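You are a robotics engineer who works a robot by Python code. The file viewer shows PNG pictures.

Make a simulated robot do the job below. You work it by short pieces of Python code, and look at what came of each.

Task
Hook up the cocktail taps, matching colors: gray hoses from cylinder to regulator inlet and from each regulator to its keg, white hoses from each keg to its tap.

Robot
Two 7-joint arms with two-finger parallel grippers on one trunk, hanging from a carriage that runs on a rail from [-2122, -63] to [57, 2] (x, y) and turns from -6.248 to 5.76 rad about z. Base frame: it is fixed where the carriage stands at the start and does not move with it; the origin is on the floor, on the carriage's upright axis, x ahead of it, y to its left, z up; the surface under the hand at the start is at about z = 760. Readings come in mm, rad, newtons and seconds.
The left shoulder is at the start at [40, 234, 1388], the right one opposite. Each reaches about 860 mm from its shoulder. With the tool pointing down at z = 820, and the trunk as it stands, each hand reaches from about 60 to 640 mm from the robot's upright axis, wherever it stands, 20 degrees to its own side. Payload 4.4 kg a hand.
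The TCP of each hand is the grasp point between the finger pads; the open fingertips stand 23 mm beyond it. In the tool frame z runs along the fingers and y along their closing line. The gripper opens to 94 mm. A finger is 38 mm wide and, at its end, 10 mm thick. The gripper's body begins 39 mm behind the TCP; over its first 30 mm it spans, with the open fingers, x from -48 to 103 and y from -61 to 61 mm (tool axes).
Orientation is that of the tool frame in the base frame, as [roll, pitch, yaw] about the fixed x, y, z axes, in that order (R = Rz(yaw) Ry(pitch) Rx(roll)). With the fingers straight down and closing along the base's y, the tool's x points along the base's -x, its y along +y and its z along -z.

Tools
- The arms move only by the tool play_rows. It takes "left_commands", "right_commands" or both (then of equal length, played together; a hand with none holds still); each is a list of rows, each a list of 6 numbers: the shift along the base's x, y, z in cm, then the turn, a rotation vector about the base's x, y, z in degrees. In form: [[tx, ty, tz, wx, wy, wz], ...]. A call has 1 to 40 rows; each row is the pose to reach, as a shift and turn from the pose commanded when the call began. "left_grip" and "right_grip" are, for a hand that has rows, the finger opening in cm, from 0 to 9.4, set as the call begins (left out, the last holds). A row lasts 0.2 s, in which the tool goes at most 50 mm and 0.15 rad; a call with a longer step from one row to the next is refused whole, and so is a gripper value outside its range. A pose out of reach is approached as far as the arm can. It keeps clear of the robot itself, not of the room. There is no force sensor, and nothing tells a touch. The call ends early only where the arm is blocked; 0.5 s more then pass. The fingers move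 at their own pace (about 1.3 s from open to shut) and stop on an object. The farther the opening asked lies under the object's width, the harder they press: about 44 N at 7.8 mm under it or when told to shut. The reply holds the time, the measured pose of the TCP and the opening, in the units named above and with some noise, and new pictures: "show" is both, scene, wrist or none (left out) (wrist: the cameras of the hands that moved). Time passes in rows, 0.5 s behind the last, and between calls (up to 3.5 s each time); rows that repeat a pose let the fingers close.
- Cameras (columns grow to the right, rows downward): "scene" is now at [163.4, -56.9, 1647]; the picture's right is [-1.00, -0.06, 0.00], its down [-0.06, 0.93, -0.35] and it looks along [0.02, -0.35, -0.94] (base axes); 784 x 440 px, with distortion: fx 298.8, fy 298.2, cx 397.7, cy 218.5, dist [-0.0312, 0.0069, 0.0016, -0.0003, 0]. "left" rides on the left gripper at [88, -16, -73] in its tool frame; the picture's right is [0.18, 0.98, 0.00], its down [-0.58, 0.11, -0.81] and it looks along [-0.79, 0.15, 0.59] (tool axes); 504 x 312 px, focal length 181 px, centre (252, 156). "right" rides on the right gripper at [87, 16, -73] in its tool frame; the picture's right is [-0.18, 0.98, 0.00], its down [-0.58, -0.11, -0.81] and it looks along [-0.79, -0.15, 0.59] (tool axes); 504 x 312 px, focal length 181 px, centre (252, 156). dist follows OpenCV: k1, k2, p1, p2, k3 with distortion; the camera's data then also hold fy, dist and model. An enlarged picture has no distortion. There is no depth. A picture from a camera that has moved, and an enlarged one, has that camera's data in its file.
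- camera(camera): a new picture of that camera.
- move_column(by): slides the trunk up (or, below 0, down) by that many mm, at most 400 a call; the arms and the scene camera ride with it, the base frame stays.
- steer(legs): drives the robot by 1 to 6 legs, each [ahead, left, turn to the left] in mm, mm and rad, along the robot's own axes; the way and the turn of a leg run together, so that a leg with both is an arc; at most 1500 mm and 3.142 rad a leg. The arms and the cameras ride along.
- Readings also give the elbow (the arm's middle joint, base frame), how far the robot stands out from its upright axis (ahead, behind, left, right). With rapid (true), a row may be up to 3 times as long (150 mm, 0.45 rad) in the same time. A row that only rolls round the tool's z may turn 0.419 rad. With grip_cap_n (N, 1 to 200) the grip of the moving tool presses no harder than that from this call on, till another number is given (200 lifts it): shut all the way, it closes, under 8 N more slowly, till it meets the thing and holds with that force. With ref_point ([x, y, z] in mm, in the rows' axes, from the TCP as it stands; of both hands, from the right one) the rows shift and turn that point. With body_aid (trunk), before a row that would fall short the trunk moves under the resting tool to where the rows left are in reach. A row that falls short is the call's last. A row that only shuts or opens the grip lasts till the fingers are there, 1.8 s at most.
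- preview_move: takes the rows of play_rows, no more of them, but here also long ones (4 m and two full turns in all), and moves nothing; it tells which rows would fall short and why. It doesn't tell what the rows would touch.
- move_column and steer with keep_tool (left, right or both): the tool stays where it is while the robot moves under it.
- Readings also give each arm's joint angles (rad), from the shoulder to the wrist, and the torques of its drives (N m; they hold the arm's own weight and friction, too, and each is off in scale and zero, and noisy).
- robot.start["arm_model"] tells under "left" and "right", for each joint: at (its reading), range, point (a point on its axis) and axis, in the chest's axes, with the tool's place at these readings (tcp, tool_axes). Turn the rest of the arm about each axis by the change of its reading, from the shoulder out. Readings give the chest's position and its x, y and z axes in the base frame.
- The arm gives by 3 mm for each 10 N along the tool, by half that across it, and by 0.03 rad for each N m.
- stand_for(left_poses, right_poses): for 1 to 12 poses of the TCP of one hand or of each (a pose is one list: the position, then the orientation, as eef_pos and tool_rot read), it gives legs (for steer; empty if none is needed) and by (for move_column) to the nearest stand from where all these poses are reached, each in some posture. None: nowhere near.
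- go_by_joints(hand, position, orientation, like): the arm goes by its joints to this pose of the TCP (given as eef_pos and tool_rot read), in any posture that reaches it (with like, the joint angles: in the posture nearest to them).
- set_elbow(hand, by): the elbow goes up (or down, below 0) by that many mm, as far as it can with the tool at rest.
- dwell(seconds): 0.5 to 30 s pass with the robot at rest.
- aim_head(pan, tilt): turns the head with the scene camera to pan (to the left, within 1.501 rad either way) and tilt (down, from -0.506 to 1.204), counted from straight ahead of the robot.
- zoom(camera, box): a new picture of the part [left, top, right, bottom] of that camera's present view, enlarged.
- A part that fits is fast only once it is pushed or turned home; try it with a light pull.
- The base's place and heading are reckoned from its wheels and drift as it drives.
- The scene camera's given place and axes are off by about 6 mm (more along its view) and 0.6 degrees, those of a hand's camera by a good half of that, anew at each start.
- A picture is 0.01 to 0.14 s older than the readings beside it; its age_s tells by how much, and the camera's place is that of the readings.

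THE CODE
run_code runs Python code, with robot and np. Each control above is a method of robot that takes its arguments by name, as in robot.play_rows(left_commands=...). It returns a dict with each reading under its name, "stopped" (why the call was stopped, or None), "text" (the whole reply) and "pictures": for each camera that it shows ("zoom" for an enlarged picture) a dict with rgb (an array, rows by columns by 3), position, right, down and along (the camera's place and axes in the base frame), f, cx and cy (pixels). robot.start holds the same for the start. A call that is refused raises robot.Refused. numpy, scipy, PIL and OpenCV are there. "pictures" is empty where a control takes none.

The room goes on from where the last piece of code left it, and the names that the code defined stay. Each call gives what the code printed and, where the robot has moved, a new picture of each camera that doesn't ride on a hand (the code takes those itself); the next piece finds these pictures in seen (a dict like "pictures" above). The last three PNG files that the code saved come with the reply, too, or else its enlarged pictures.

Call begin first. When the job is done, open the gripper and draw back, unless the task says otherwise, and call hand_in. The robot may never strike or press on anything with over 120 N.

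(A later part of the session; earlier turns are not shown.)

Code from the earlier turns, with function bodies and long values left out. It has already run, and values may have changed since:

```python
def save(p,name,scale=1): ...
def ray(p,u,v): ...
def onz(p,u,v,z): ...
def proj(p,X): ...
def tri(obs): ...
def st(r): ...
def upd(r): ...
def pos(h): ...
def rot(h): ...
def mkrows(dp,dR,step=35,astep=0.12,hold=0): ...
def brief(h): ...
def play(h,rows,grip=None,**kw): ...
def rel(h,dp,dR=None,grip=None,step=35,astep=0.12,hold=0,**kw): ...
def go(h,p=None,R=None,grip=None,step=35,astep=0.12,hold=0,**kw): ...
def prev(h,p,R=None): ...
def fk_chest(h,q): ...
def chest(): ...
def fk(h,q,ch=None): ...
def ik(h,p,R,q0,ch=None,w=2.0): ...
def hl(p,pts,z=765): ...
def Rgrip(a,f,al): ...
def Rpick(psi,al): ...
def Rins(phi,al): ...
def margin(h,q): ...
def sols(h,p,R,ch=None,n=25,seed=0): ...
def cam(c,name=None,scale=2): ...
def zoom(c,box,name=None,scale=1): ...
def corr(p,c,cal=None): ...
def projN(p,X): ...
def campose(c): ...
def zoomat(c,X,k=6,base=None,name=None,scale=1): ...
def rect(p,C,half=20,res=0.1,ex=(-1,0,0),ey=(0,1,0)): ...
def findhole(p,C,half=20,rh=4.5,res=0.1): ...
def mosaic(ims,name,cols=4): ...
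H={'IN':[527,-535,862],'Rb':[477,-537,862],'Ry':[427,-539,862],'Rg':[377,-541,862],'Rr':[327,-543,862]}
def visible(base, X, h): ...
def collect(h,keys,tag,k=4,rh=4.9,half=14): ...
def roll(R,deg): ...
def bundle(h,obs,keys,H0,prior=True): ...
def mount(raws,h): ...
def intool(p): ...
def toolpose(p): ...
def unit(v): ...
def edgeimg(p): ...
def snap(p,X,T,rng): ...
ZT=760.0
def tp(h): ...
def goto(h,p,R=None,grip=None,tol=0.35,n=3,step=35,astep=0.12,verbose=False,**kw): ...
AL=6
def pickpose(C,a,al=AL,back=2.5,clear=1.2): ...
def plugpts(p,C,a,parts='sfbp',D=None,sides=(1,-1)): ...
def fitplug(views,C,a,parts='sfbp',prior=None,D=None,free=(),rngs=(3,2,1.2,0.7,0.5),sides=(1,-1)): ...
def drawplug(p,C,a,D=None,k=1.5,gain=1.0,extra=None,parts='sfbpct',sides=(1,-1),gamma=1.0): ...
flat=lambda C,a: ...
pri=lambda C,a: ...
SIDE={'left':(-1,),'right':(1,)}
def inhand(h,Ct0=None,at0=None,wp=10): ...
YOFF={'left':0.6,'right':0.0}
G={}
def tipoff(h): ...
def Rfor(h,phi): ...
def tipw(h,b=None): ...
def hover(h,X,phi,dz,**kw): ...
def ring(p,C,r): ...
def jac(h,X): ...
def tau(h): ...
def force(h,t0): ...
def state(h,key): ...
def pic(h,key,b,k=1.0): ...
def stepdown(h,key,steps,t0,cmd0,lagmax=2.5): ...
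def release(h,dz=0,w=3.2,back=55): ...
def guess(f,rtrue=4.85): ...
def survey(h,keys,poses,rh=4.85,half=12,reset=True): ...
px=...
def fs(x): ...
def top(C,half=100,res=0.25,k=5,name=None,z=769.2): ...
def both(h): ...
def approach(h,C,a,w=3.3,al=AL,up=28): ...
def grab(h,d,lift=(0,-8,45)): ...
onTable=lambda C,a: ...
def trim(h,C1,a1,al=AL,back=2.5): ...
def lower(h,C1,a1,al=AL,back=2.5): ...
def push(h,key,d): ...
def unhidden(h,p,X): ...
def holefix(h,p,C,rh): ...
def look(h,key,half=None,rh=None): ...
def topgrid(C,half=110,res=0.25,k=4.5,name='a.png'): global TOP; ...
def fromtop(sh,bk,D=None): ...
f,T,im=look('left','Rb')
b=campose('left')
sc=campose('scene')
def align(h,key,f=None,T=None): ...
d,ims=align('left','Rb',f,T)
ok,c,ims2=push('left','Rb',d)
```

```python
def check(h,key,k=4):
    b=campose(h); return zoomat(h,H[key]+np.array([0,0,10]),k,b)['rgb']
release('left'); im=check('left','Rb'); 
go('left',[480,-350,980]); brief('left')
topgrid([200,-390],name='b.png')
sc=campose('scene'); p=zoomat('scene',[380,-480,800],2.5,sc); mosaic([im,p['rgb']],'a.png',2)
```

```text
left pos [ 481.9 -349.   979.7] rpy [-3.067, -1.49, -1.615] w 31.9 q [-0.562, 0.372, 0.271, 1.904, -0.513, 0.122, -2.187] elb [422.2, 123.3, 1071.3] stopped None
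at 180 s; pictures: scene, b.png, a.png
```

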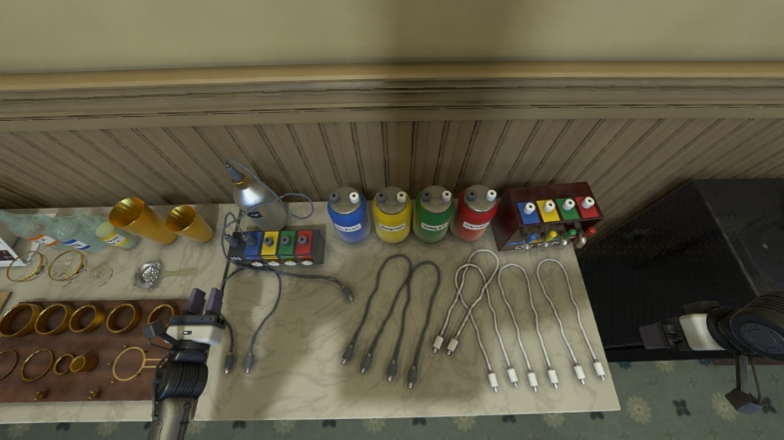

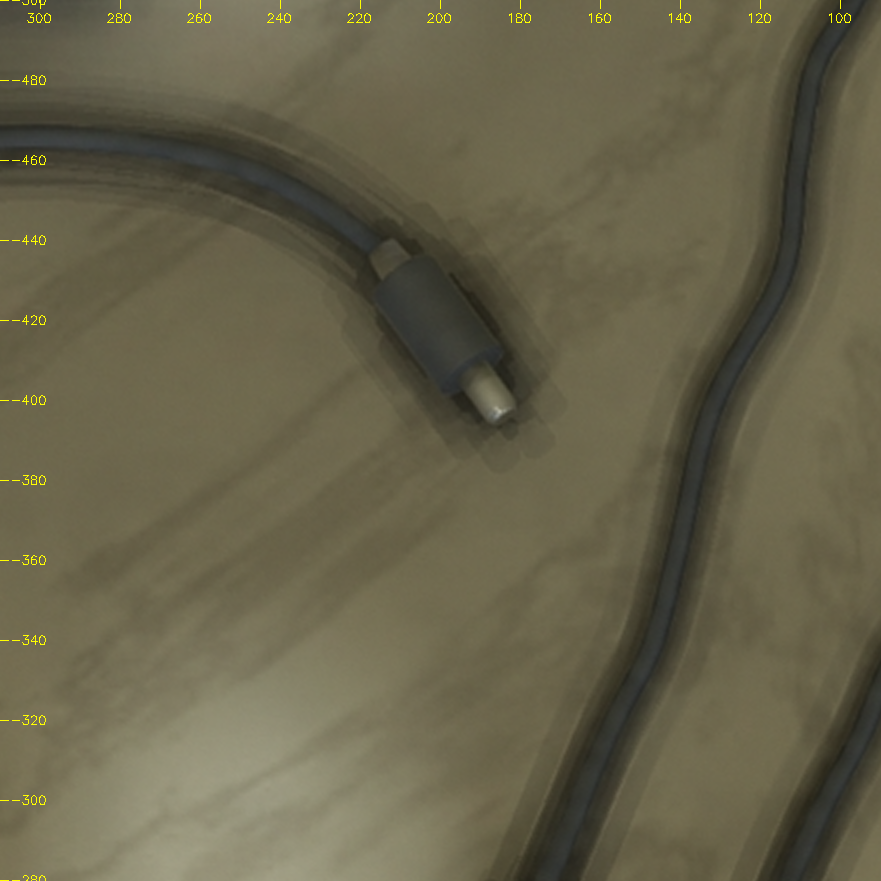

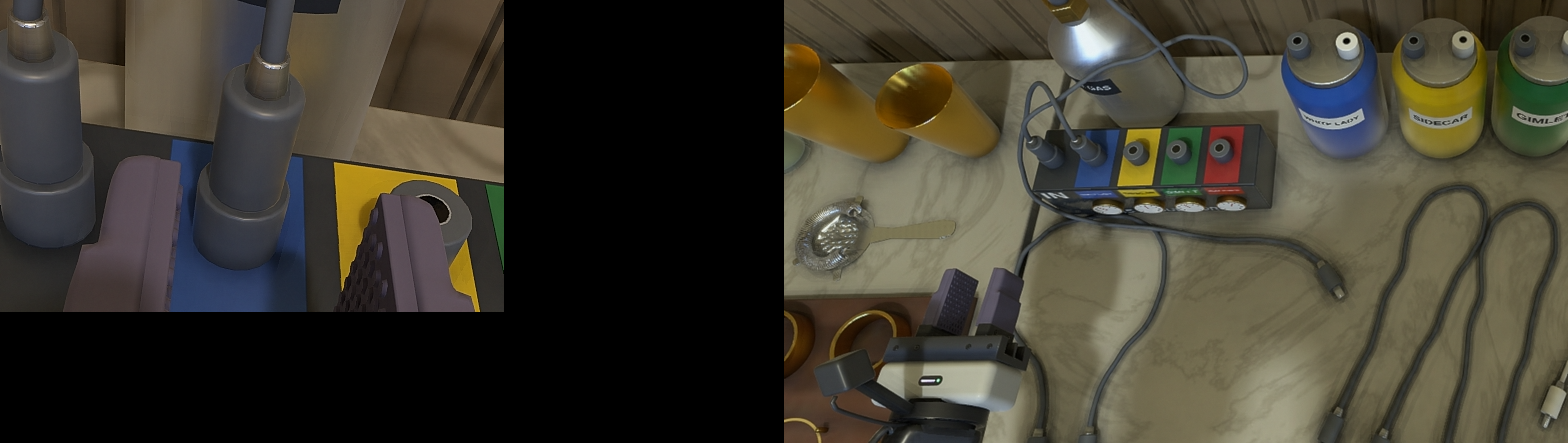

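```python
QP={'left':[0.45,1.0,-1.5,2.0,0.6,-1.1,-1.9],'right':[0.45,1.0,-1.5,2.0,0.6,-1.1,-1.9]}
def byjoints(h,p,R,like=None):
    q,e=ik(h,np.array(p,float),R,like if like is not None else QP[h]); print('like',q,round(e,2))
    upd(robot.go_by_joints(hand=h,position=[float(x) for x in p],orientation=[float(x) for x in R.as_euler('xyz')],like=[float(x) for x in q])); brief(h)
def eff(C,a,psi):
    if psi is None: return C,a
    ag=np.array([np.cos(np.radians(psi)),np.sin(np.radians(psi)),0]); return C-15*unit([a[0],a[1],0])+15*ag,ag
def approach(h,C,a,w=3.3,al=AL,up=28,psi=None,high=40):
    C=np.array([C[0],C[1],ZT+9.2]); a=unit([a[0],a[1],0])
    pp,Rp=pickpose(*eff(C,a,psi),al)
    go(h,pp+[0,0,up+high],Rp,grip=w); go(h,pp+[0,0,up],Rp,hold=1)
    b=campose(h); v=zoomat(h,C-12*a,4,b); best=None
    for dy in (0,-2,2):
        r_=fitplug([v],C+dy*a,a,'sfbct',prior=onTable,rngs=(3,2,1.2,0.7,0.5,0.4))
        if best is None or r_[3]<best[3]: best=r_
    C1,a1,_,e=best; print('seen',C1,a1,round(e,3),'guess off',C1-C)
    return C1,a1,drawplug(v,C1,a1,k=1.0,gamma=0.8,parts='sfbct')
def trim(h,C1,a1,al=AL,back=2.5,psi=None):
    b,c_,R_=both(h); cc,_=toolpose(b); v=zoomat(h,C1-12*a1,4,b); best=None
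    for dy in (0,-1.5,1.5):
        r_=fitplug([v],C1+dy*a1,a1,'sfbct',prior=onTable,rngs=(2,1.5,1,0.7,0.5,0.4))
        if best is None or r_[3]<best[3]: best=r_
    C2,a2,_,e=best; print('low',C2,a2,round(e,3),'in tool',R_.inv().apply(C2-cc),'z',round(c_[2],1))
    pp,Rp=pickpose(*eff(C2,a2,psi),al,back); d=pp-cc; d[2]=np.clip(((pp[2]-c_[2])*2+(pp[2]+C2[2]-ZT-9.2-cc[2]))/3,-2.5,1); d=d-R_.apply([0,YOFF[h],0]); print('  trim',d)
    return d,drawplug(v,C2,a2,k=1.0,gamma=0.8,parts='sfbct')
def lower(h,C1,a1,al=AL,back=2.5,psi=None):
    pp,Rp=pickpose(*eff(C1,a1,psi),al,back); b,c_,R_=both(h); cc,_=toolpose(b); d=pp-cc-R_.apply([0,YOFF[h],0]); d[2]=pp[2]-c_[2]
    assert np.hypot(*d[:2])<12
    rel(h,[d[0],d[1],0],Rp*R_.inv()); rel(h,[0,0,d[2]+0.7],step=10,hold=1)
    return trim(h,C1,a1,al,back,psi)
C0,a0=fromtop((471,370),(386,250))
go('left',[400,-300,1020]); byjoints('left',[260,-340,1000],Rpick(102,6))
C1,a1,im1=approach('left',C0,a0,w=4.0,psi=102,high=90); brief('left')
sc=campose('scene'); p=zoomat('scene',[240,-480,850],4,sc,'b.png',1.2); mosaic([im1],'a.png')
```

```text
top [ 192.25 -407.5   769.2 ] -> [ 192.3  -407.58  769.2 ] [-0.6  0.8  0. ] 0.13
like [ 0.77  0.9  -1.32  2.16  1.05 -1.52 -1.73] 0.01
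left pos [ 259.6 -339.9 1000.2] rpy [-3.139, 0.107, -1.363] w 31.9 q [0.749, 0.897, -1.3, 2.155, 1.049, -1.534, -1.742] elb [556.8, -214.7, 1196.2] stopped None
seen [ 191.67 -405.74  769.96] [-0.59  0.81 -0.  ] 0.073 guess off [-0.63  1.84  0.76]
left pos [ 203.9 -425.9  817.1] rpy [3.133, 0.101, -1.353] w 40.3 q [0.672, 0.506, -1.379, 1.405, 0.925, -1.232, -2.004] elb [439.9, -254.6, 1115.0] stopped None
at 187 s; pictures: scene, b.png, a.png
```

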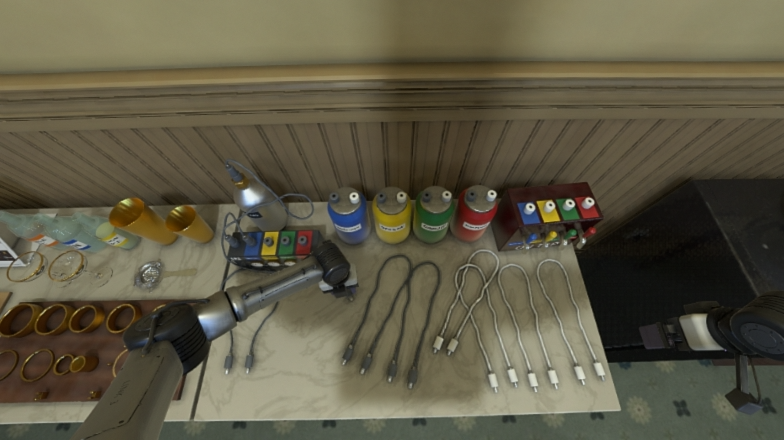

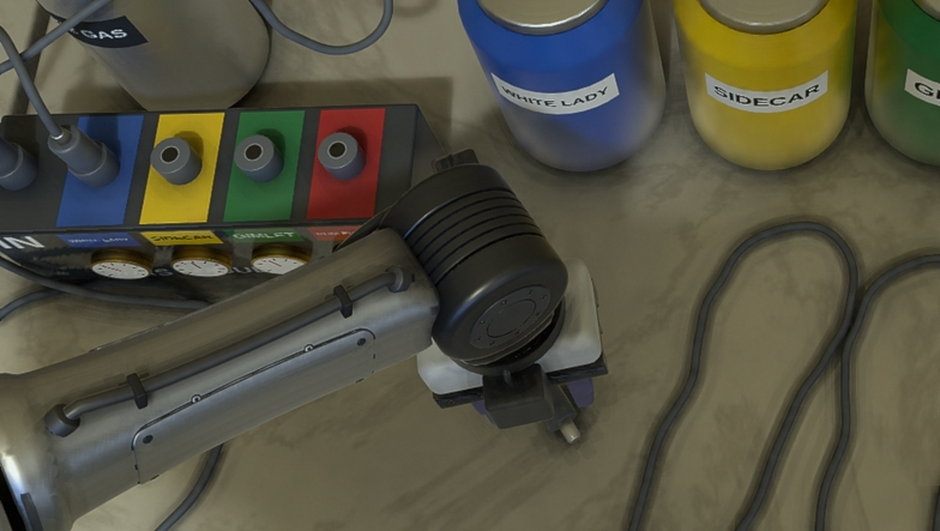

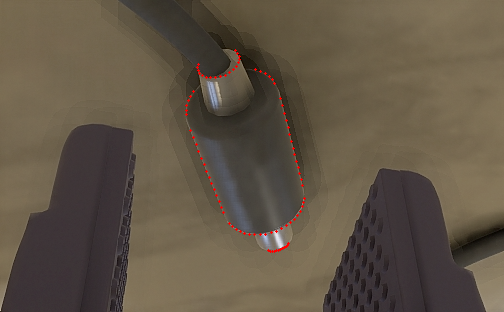

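```python
d,im2=lower('left',C1,a1,psi=102,back=3)
im3=grab('left',d,lift=(5,10,45)); brief('left')
mosaic([im2,im3],'a.png',3)
```

```text
low [ 192.12 -407.76  769.05] [-0.59  0.81 -0.01] 0.05 in tool [-19.64   6.39  18.02] z 785.0
  trim [ 0.74 -1.54  1.  ]
w 17.3
in hand [-19.47   0.8   20.49] [-1.    0.    0.09] pitch 5.4 fit 0.05
left pos [ 208.8 -421.8  833.9] rpy [-3.141, 0.106, -1.363] w 17.3 q [0.695, 0.541, -1.395, 1.477, 0.942, -1.267, -1.977] elb [449.1, -255.8, 1126.0] stopped None
at 192 s; pictures: scene, a.png
```

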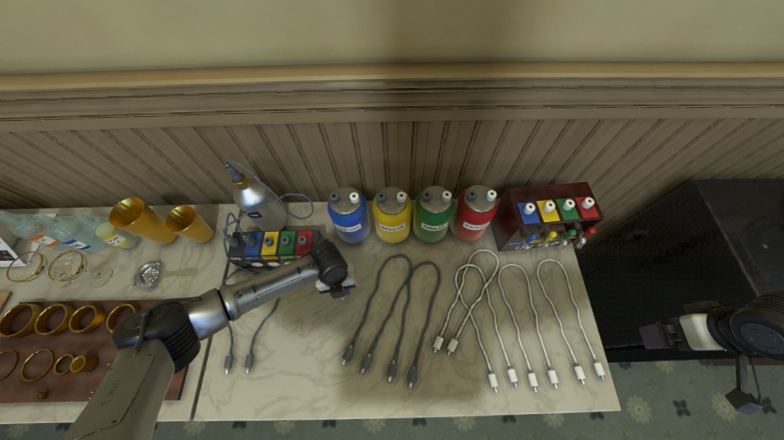

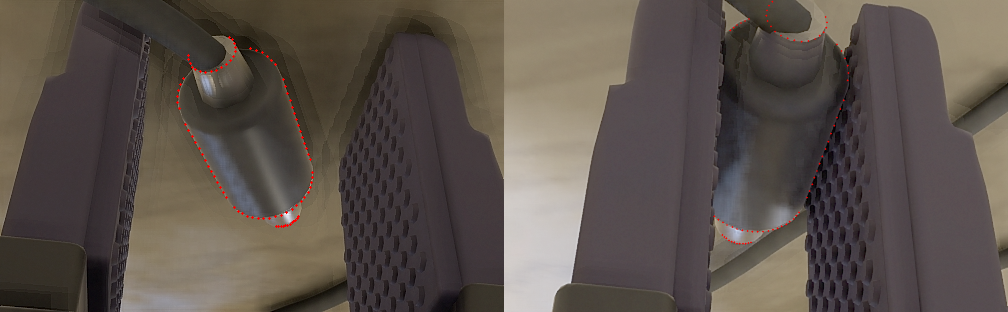

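```python
def regrip(h,shift,dz=0):
    b,c_,R_=both(h); Ct,at=G[h]; zc=(c_+R_.apply(Ct-15*at))[2]
    rel(h,[0,0,ZT+9.2+0.2-zc],step=12,hold=1); play(h,[[0,0,0,0,0,0]]*3,grip=2.3)
    a=R_.apply(at); a=unit([a[0],a[1],0]); return grab(h,-a*shift+[0,0,dz],lift=(0,0,45))
im3=regrip('left',3.2,-0.8); mosaic([im3],'a.png'); brief('left')
```

```text
w 17.7
in hand [-23.4    0.82  18.87] [-1.    0.    0.09] pitch 4.9 fit 0.07
left pos [ 208.  -424.7  831. ] rpy [-3.14, 0.098, -1.362] w 17.7 q [0.693, 0.534, -1.391, 1.461, 0.935, -1.258, -1.986] elb [446.2, -253.8, 1120.9] stopped None
at 198 s; pictures: scene, a.png
```

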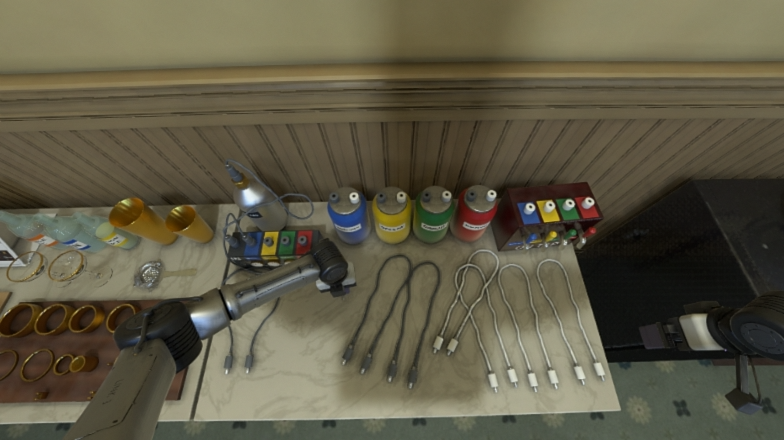

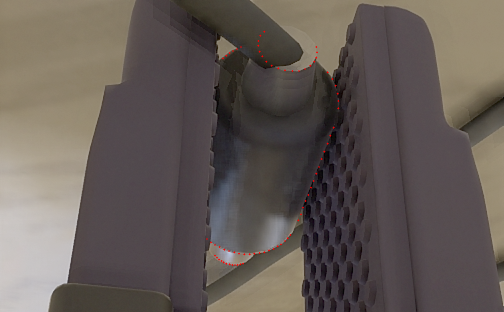

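```python
go('left',[260,-380,950],Rpick(95,6)); go('left',[380,-360,1080],Rins(-90,55)); brief('left')
b=campose('left'); save(b,'a.png',2)
prev('left',[420,-400,1260],Rins(-90,35))
go('left',[420,-400,1260],Rins(-90,35)); brief('left')
b=campose('left'); save(b,'b.png',2)
```

```text
left pos [ 380.3 -359.1 1079. ] rpy [3.137, -0.609, -1.575] w 17.7 q [0.681, 1.395, -1.286, 2.442, 0.403, -1.082, -1.827] elb [642.4, -100.7, 1310.4] stopped None
left hand would fall short: row 2, 3, 4 (row 2: joint 4 at its end (1 is at the shoulder); short by 21.0 mm and 0.035 rad; the last pose is in reach with the trunk moved by 50.0 mm; with body_aid the robot looks for a place from which the rows are in reach)
left pos [ 396.1 -375.2 1147.9] rpy [-3.132, -0.746, -1.578] w 17.7 q [0.754, 1.499, -1.196, 2.512, 0.442, -1.058, -1.84] elb [653.3, -79.8, 1347.9] stopped None
at 202 s; pictures: scene, a.png, b.png
```

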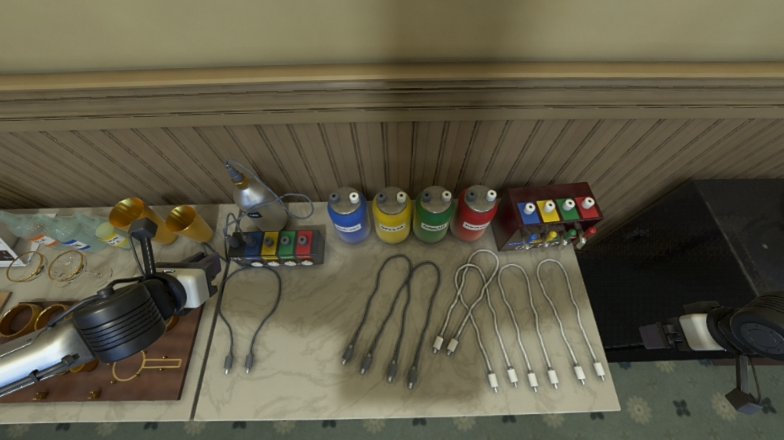

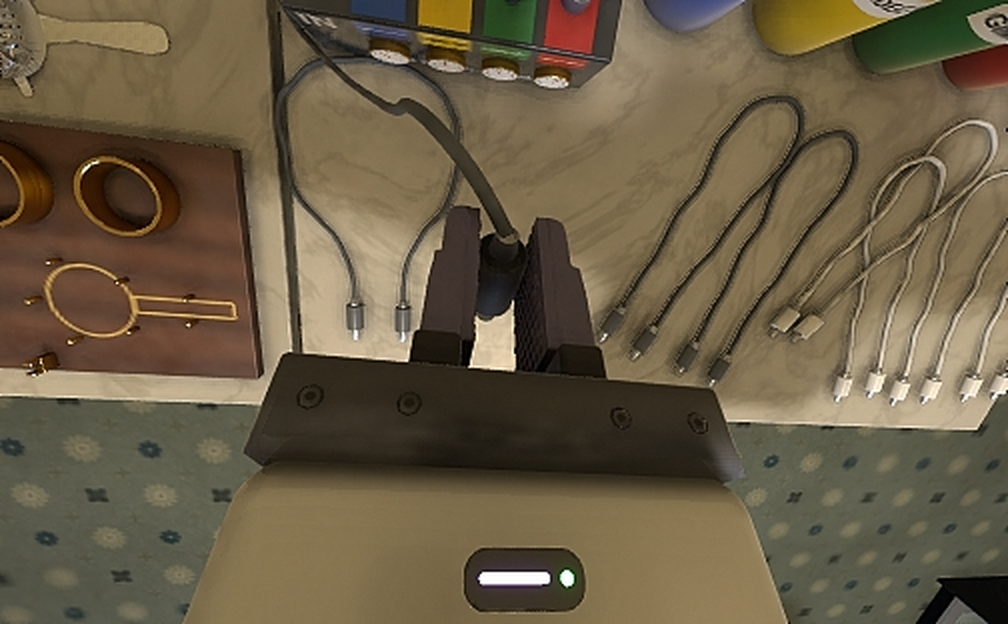

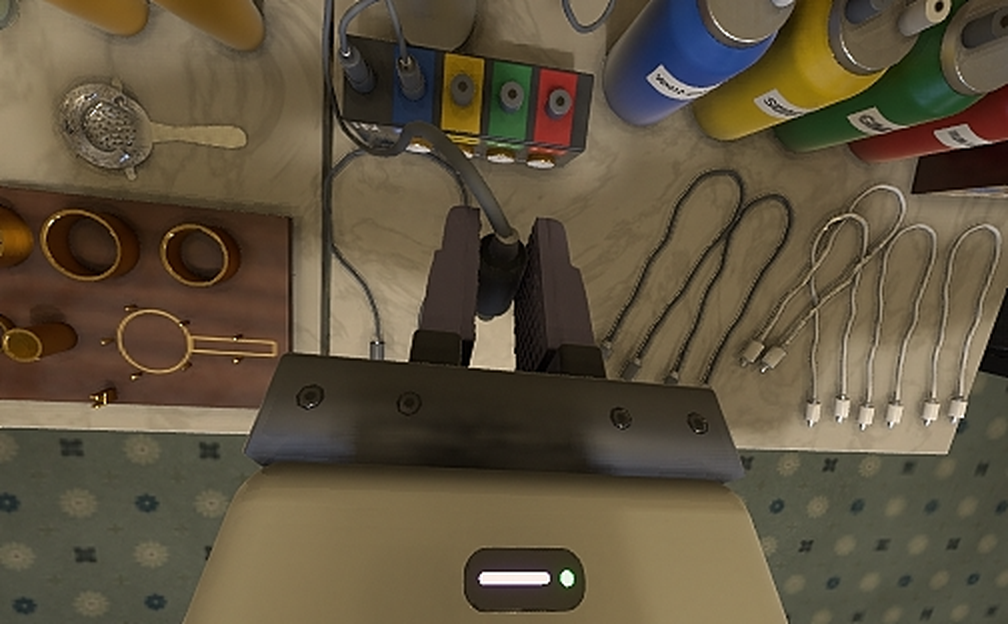

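```python
def go(h,p=None,R=None,grip=None,step=35,astep=0.12,hold=0,**kw):
    dp=np.zeros(3) if p is None else np.array(p,float)-pos(h)
    dR=None if R is None else R*rot(h).inv()
    rows=mkrows(dp,dR,step,astep,hold); t=robot.preview_move(**{h+'_commands':rows})['text']
    if 'every row is in reach' not in t: raise RuntimeError(t)
    r=play(h,rows,grip,**kw)
    if r['stopped']: raise RuntimeError(r['stopped'])
    return r
go('left',[430,-480,1170],Rins(-90,40)); go('left',[440,-510,1300],Rins(-90,40)); brief('left')
b=campose('left'); save(b,'a.png',2); zoomat('left',[480,-540,950],2.5,b,'b.png',2)
```

```text
left pos [ 440.3 -508.6 1301.3] rpy [3.138, -0.874, -1.571] w 17.7 q [1.175, 1.365, -1.035, 2.169, 0.953, -1.119, -2.271] elb [641.5, -136.5, 1352.0] stopped None
at 206 s; pictures: scene, a.png, b.png
```

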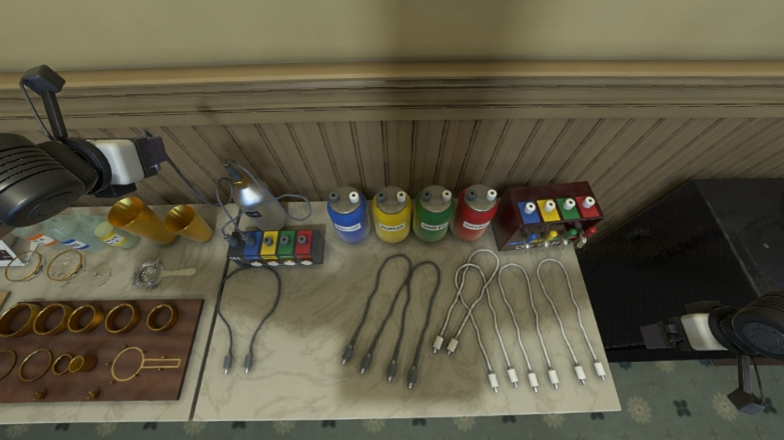

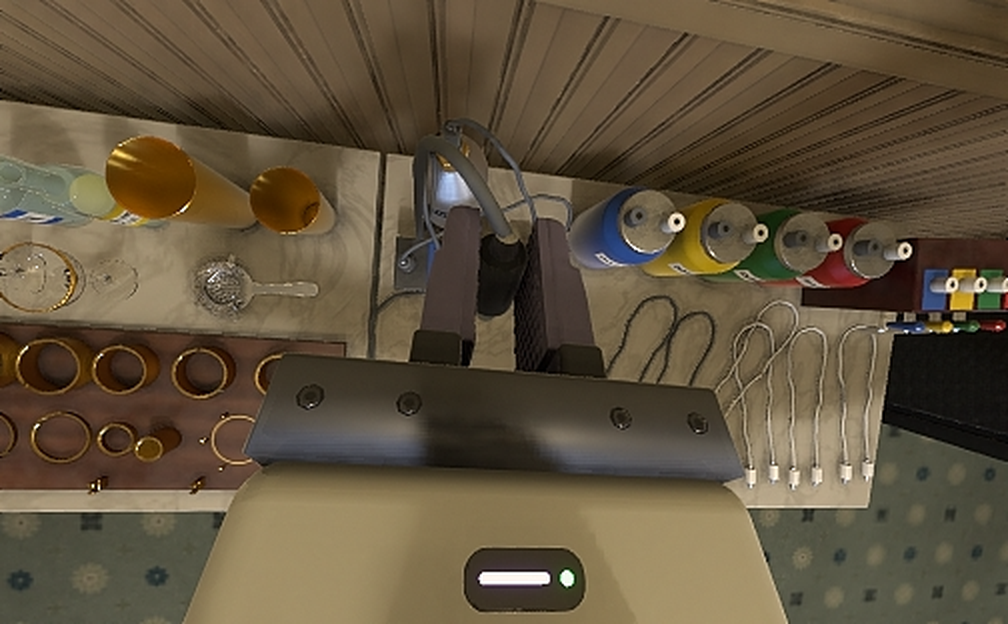

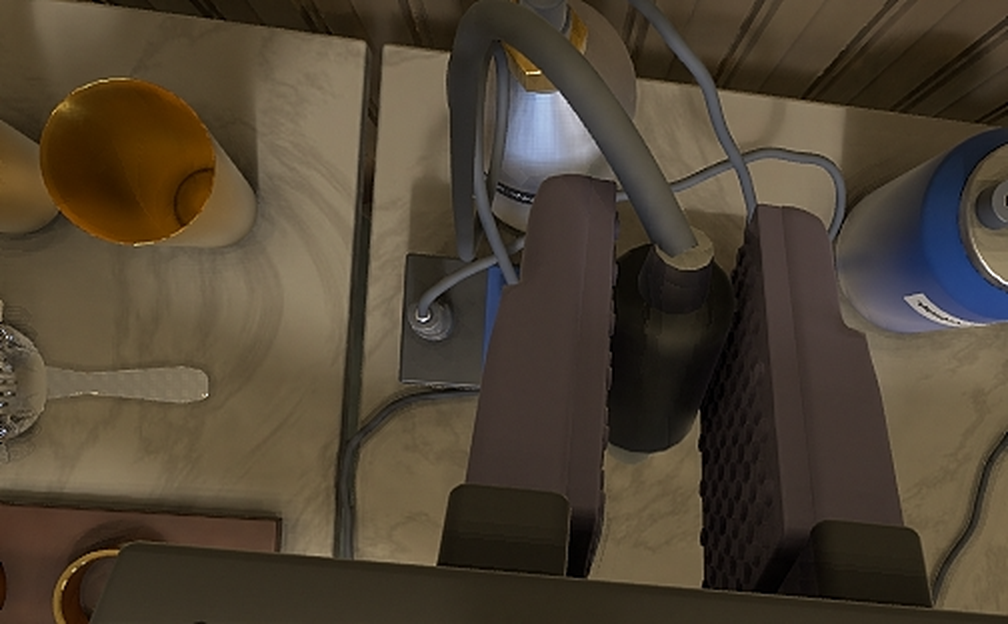

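```python
go('left',[230,-540,1230],Rins(-90,30)); go('left',[170,-580,1130],Rins(-90,15)); brief('left')
sc=campose('scene'); p1=zoomat('scene',[330,-580,950],3,sc)
hover('left',H['Gb']+np.array([0,0,0]),-90,45); brief('left')
sc=campose('scene'); p2=zoomat('scene',[330,-580,950],3,sc); b=campose('left'); save(b,'b.png',2)
mosaic([p1['rgb'],p2['rgb']],'a.png',2)
```

```text
left pos [ 170.7 -580.4 1129.3] rpy [-3.13, -1.314, -1.582] w 17.7 q [0.89, 0.602, -1.33, 1.923, -0.293, -1.255, -1.691] elb [470.2, -291.2, 1178.4] stopped None
left pos [ 225.3 -617.  1051.3] rpy [-3.108, -1.478, -1.604] w 17.7 q [0.771, 0.623, -1.333, 1.641, -0.677, -0.991, -1.393] elb [477.8, -263.3, 1152.4] stopped None
at 211 s; pictures: scene, b.png, a.png
```

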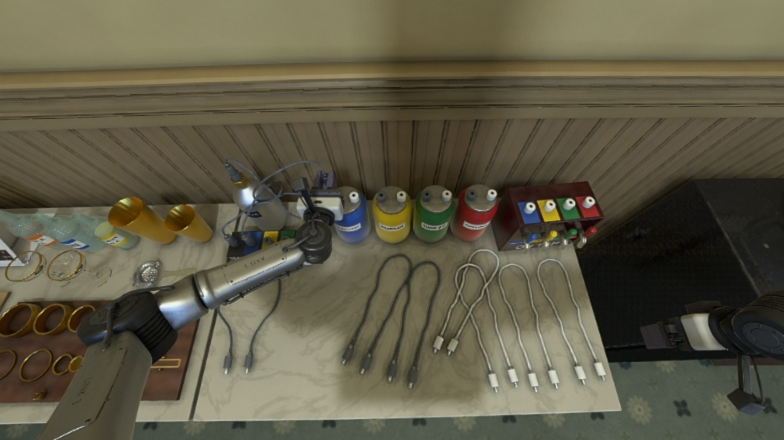

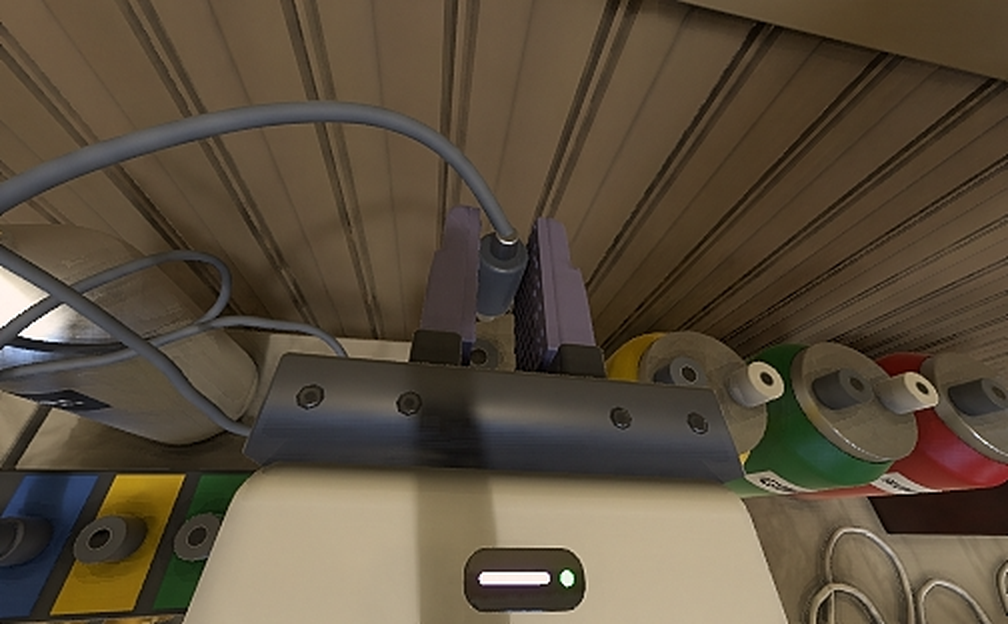

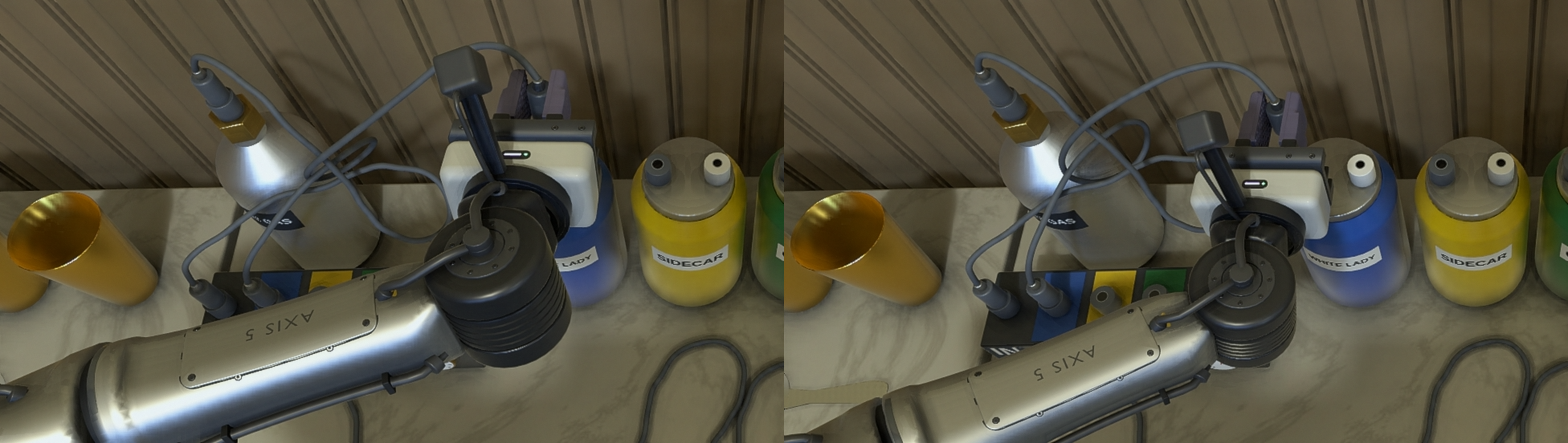

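```python
def refit(h):
    Ct0,at0=G[h]; b=campose(h); c_,R_=toolpose(b); v=intool(zoomat(h,c_+R_.apply(Ct0+[8,0,-1]),5,b)); w=unit(Ct0-v['position'])
    pri=lambda C,a:np.r_[((C-Ct0)@w)*3,(a-at0)*30]
    Ct,at,_,e=fitplug([v],Ct0,at0,'sft',prior=pri,sides=SIDE[h],rngs=(1.2,0.7,0.5))
    dt=Ct+14*at-Ct0-14*at0; print('refit: tip moved',dt,'fit',round(e,3))
    if np.linalg.norm(dt)>1.2: raise RuntimeError('plug moved in the hand')
    G[h]=(Ct,at)
def insert(h,key,phi):
    hover(h,H[key],phi,20,step=15,hold=1); refit(h); f,T,im=look(h,key)
    mosaic([im],'a.png')
    d,ims=align(h,key,f,T); mosaic([im]+ims,'a.png',3)
    ok,c,ims2=push(h,key,d); mosaic([im]+ims+ims2,'a.png',3); return ok,c
ok,c=insert('left','Gb',-90)
```

```text
refit: tip moved [-0.04 -0.13 -0.09] fit 0.03
hole [ 222.65 -633.19  967.45] n 46 score 0.6 fit 0.045 d [ -1.46  -2.28 -20.93] axis [   0.3    0.3 -100. ]
hole [ 221.94 -632.    967.62] n 33 score 0.6 fit 0.04 d [ -0.1   -0.61 -10.35] axis [   0.4    0.6 -100. ]
hole [ 222.64 -633.14  967.81] n 30 score 0.6 fit 0.04 d [-0.11 -1.26 -5.66] axis [   0.4    0.4 -100. ]
hole [ 221.52 -633.98  967.48] n 36 score 0.6 fit 0.04 d [-0.64 -0.57 -5.75] axis [   0.3    0.4 -100. ]
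  cmd -5.0 tip-hole [-1.29  0.36 -3.85] lag 1.1 F [-0.39 -2.22 -4.52]
  cmd -11.0 tip-hole [-1.7   0.08 -8.37] lag 2.6 F [ -0.9   -3.72 -10.43]
  cmd -19.0 tip-hole [ -1.64   1.33 -12.88] lag 6.1 F [ -1.52  -5.3  -15.21]
  cmd -22.0 tip-hole [ -1.8    0.49 -13.06] lag 8.9 F [ -2.06  -8.57 -23.64]
  cmd -9.8 tip-hole [ -1.77   1.22 -13.35] lag -3.6 F [-0.03 -0.32  7.88]
  cmd -13.6 tip-hole [ -1.24   1.79 -13.05] lag 0.5 F [-0.35 -2.36  0.28]
seat -13.0 holds
at 220 s; pictures: scene, a.png
```

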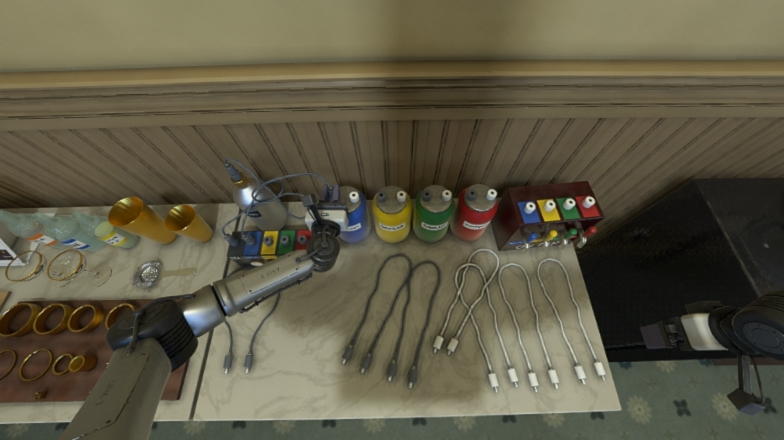

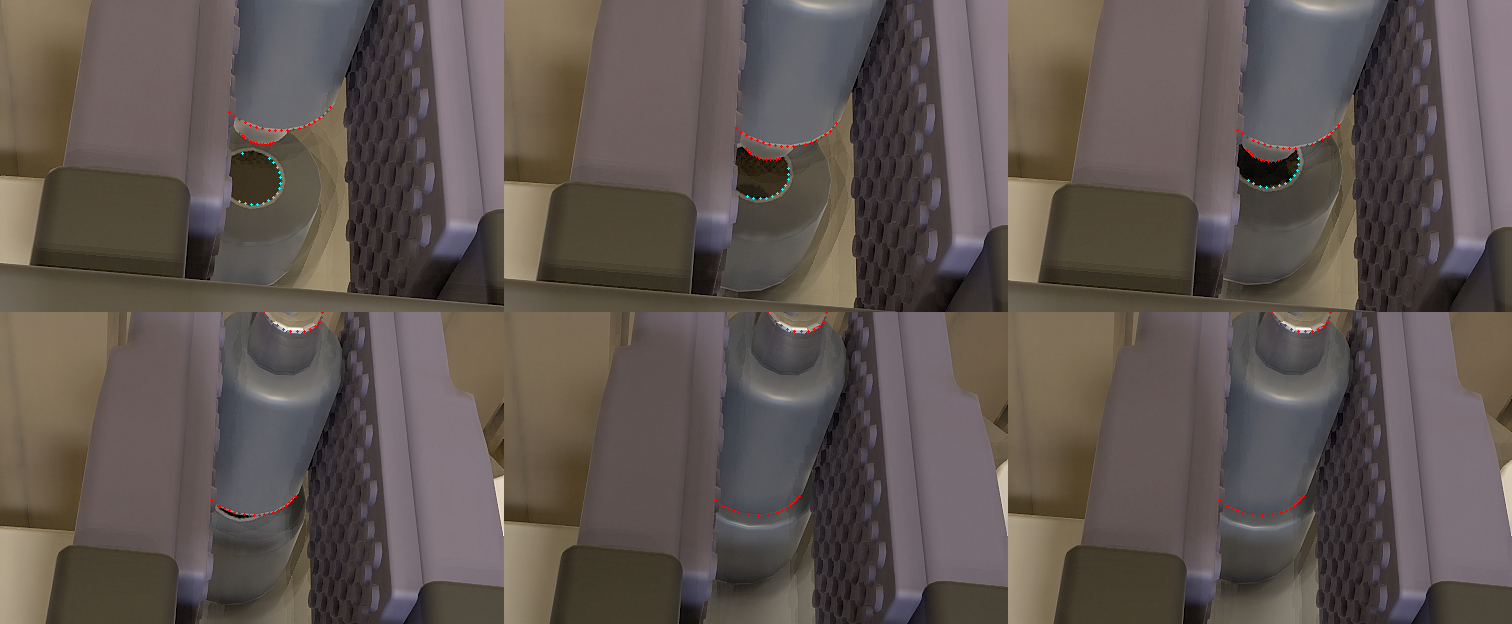

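```python
for k in px: H[k][2]=968.2
release('left'); im=check('left','Gb'); 
go('left',[240,-430,1030]); go('left',[250,-260,980],Rpick(90,6)); brief('left')
sc=campose('scene'); p=zoomat('scene',[380,-520,850],2.3,sc); mosaic([im,p['rgb']],'a.png',2)
go('left',[150,-260,980])
topgrid([470,-250],name='b.png')
```

```text
left pos [ 249.3 -259.4  980.9] rpy [3.136, 0.103, -1.573] w 32.4 q [0.586, 0.918, -1.333, 2.32, 0.867, -1.56, -1.815] elb [558.9, -181.1, 1174.8] stopped None
at 228 s; pictures: scene, a.png, b.png
```

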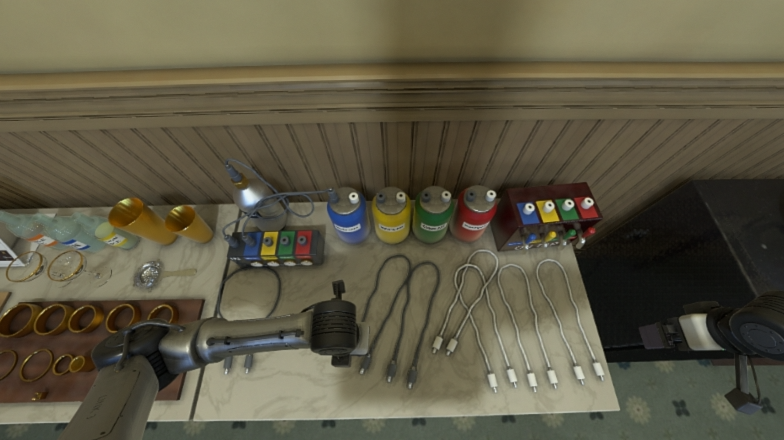

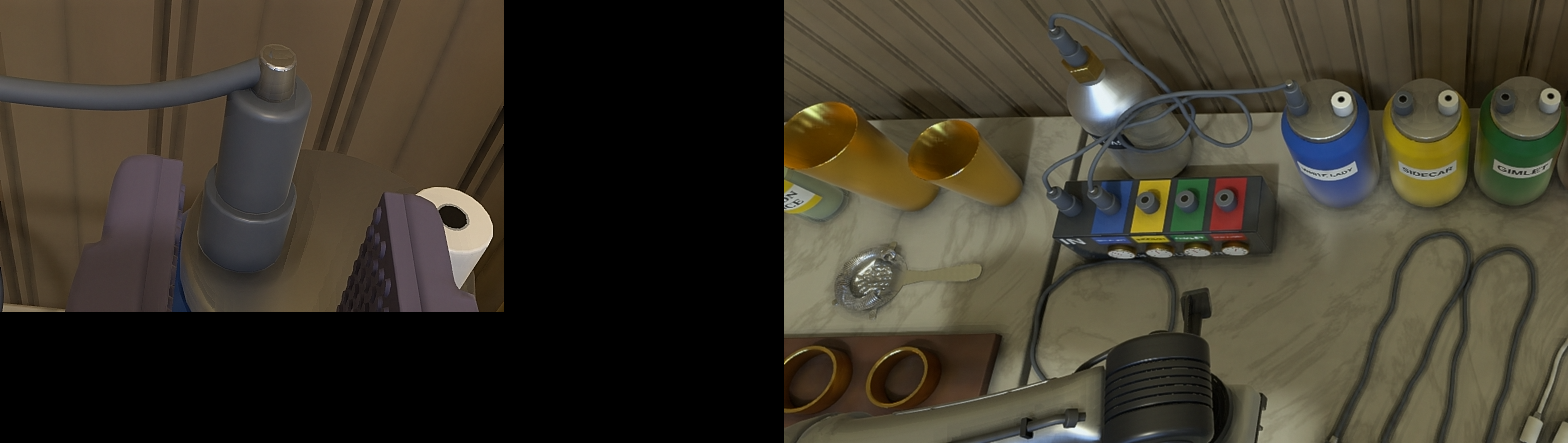

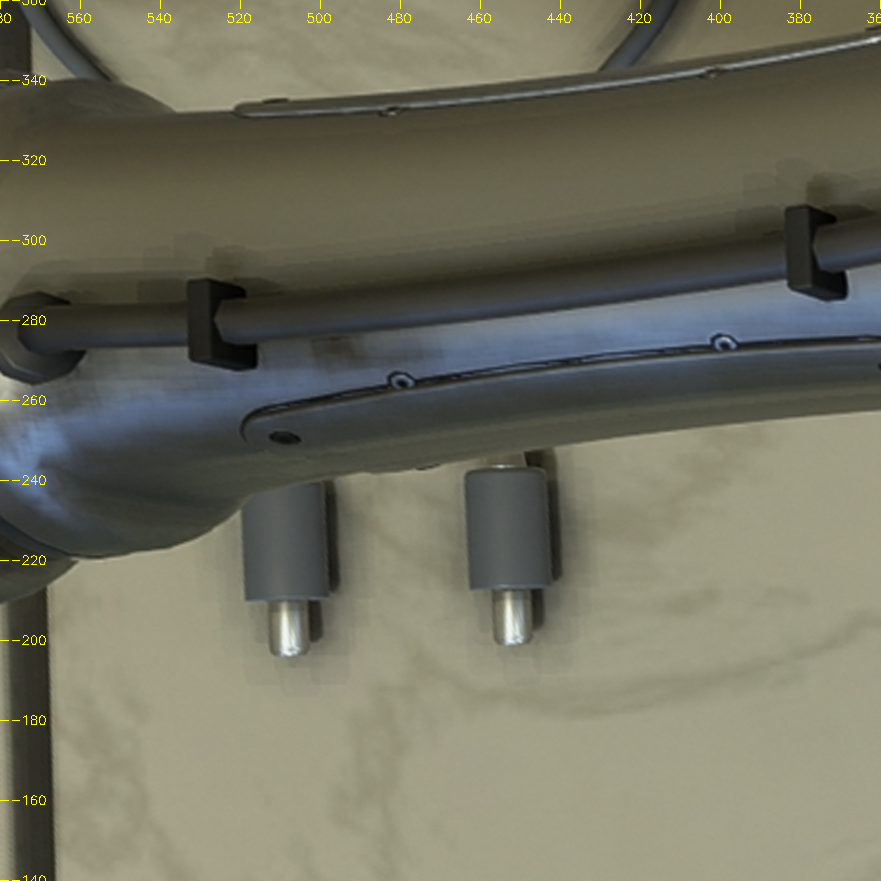

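```python
sc=campose('scene'); p=zoomat('scene',H['Gb']+np.array([40,0,30]),6,sc,'b.png',1.3)
go('left',[250,-420,1030],Rins(-90,30)); go('left',[270,-540,1030],Rins(-105,5),grip=7)
b=campose('left'); zoomat('left',H['Gb']+np.array([10,0,30]),4,b,'a.png',2); save(b,'c.png',2)
```

```text
at 232 s; pictures: scene, b.png, a.png, c.png
```

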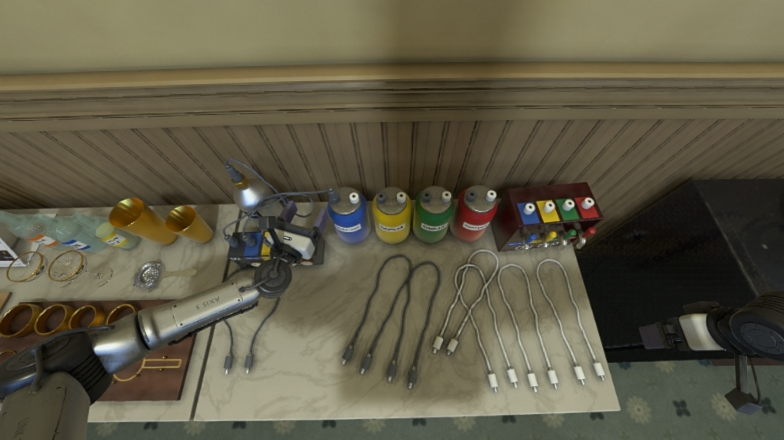

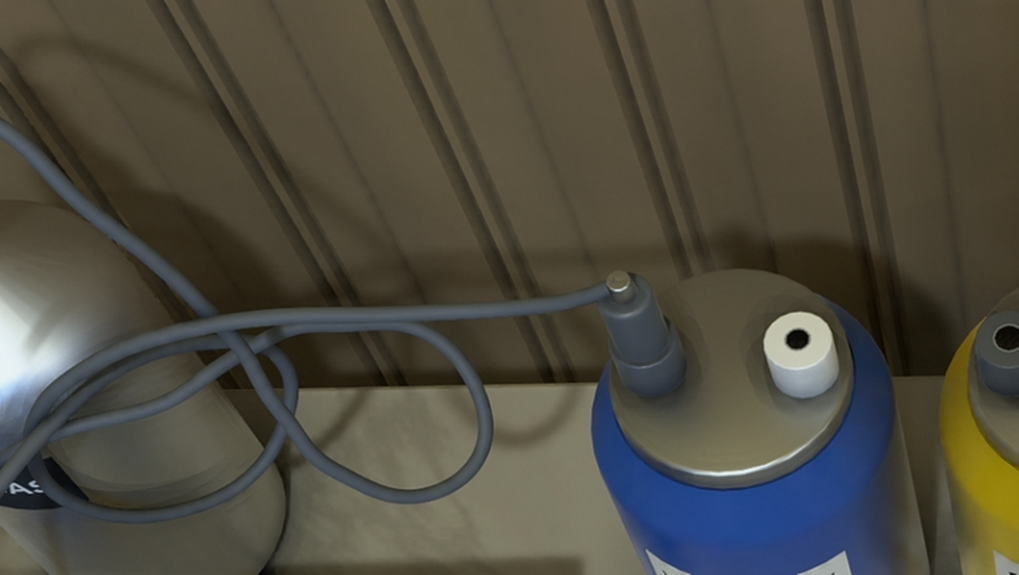

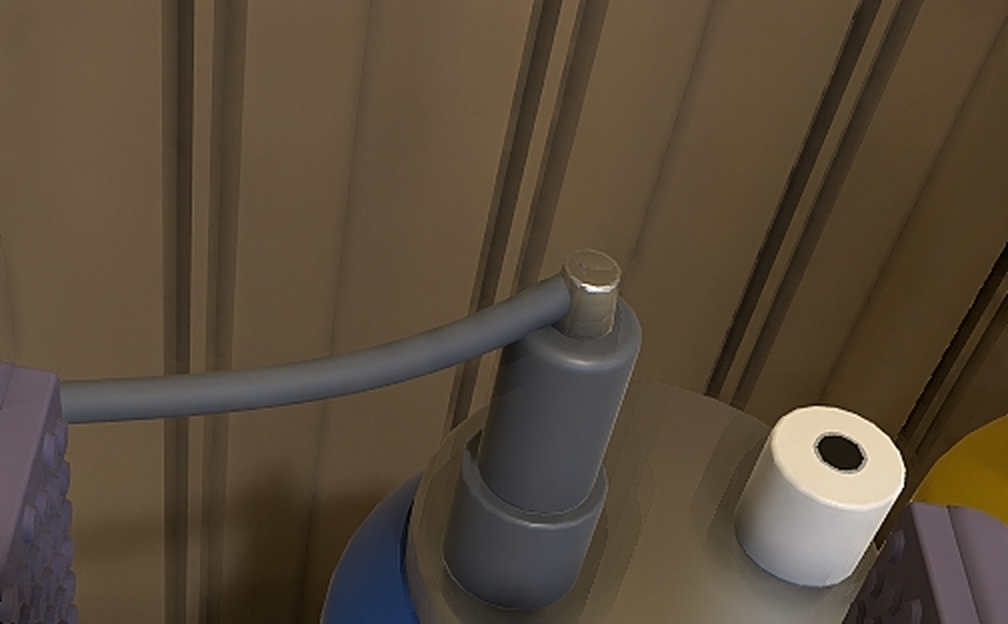

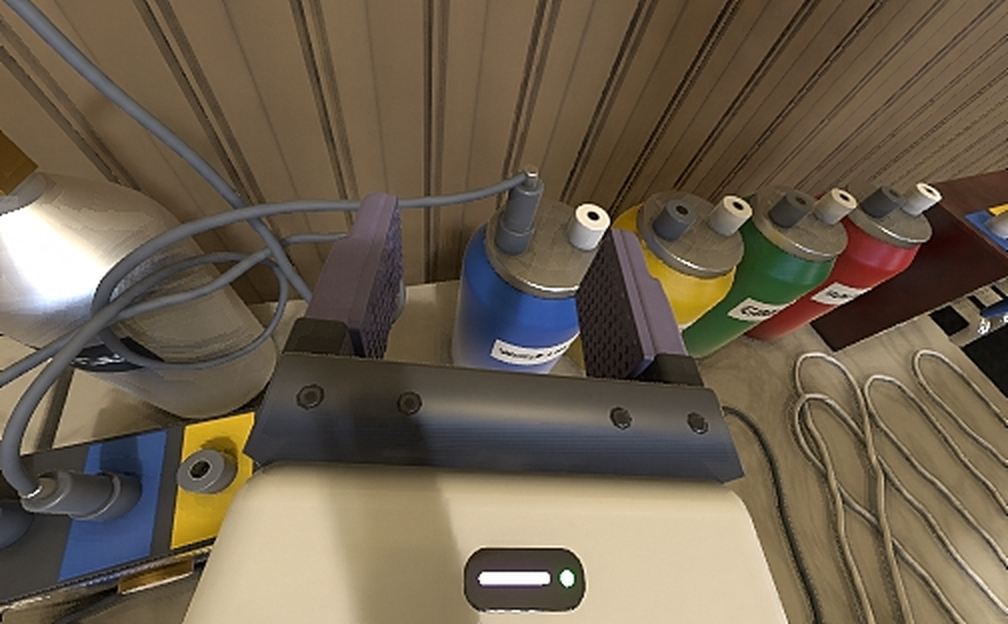

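```python
go('left',[330,-400,1020],Rins(-90,30)); go('left',[480,-260,930],Rpick(91,6),grip=3.3); brief('left')
C1,a1,im1=approach('left',[507.6,-210.2],[-0.03,1])
d,im2=lower('left',C1,a1)
im3=grab('left',d,lift=(0,-5,45)); brief('left')
mosaic([im1,im2,im3],'a.png',3)
```

```text
left pos [ 483.  -259.8  929.2] rpy [3.133, 0.112, -1.554] w 33.3 q [0.71, 1.4, -1.581, 2.018, 1.075, -0.967, -2.363] elb [644.0, -94.1, 1308.8] stopped None
seen [ 505.3  -210.94  769.61] [-0.05  1.   -0.  ] 0.032 guess off [-2.3  -0.74  0.41]
low [ 505.54 -211.02  770.07] [-0.05  1.    0.  ] 0.039 in tool [-20.58   1.21  19.46] z 786.9
  trim [-0.53 -1.35 -0.66]
w 17.3
in hand [-23.49   0.73  18.74] [-1.   -0.    0.08] pitch 4.8 fit 0.06
left pos [ 506.4 -240.5  831.6] rpy [-3.138, 0.105, -1.516] w 17.3 q [0.609, 1.26, -1.679, 1.74, 1.009, -0.742, -2.349] elb [629.7, -111.6, 1259.4] stopped None
at 243 s; pictures: scene, a.png
```

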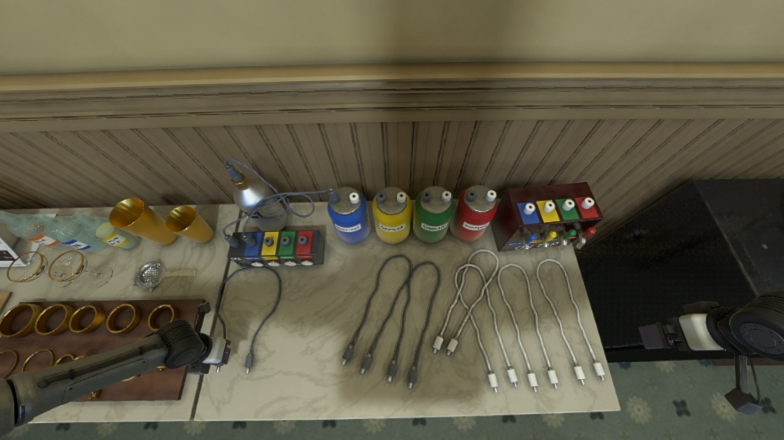

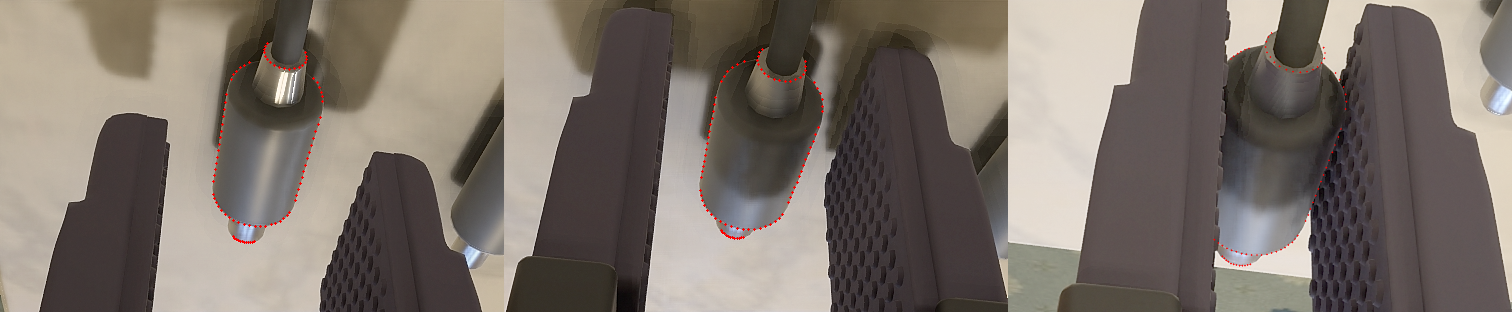

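```python
go('left',[520,-290,960],Rpick(80,6)); go('left',[520,-340,1020],Rins(-115,45)); go('left',[500,-400,1010],Rins(-105,8)); brief('left')
b=campose('left'); save(b,'a.png',1.5)
hover('left',H['Ry']+np.array([15,90,0]),-88,70); brief('left')
b=campose('left'); save(b,'b.png',1.5)
```

```text
left pos [ 499.9 -401.  1010.7] rpy [-3.122, -1.436, -1.859] w 17.3 q [0.229, 1.395, -1.199, 1.822, -1.609, -0.771, -0.36] elb [643.0, -66.4, 1285.5] stopped None
left pos [ 437.9 -432.4  976.5] rpy [-3.116, -1.484, -1.553] w 17.3 q [0.22, 1.124, -1.138, 1.838, -1.169, -0.963, -0.881] elb [607.6, -84.5, 1193.4] stopped None
at 252 s; pictures: scene, a.png, b.png
```

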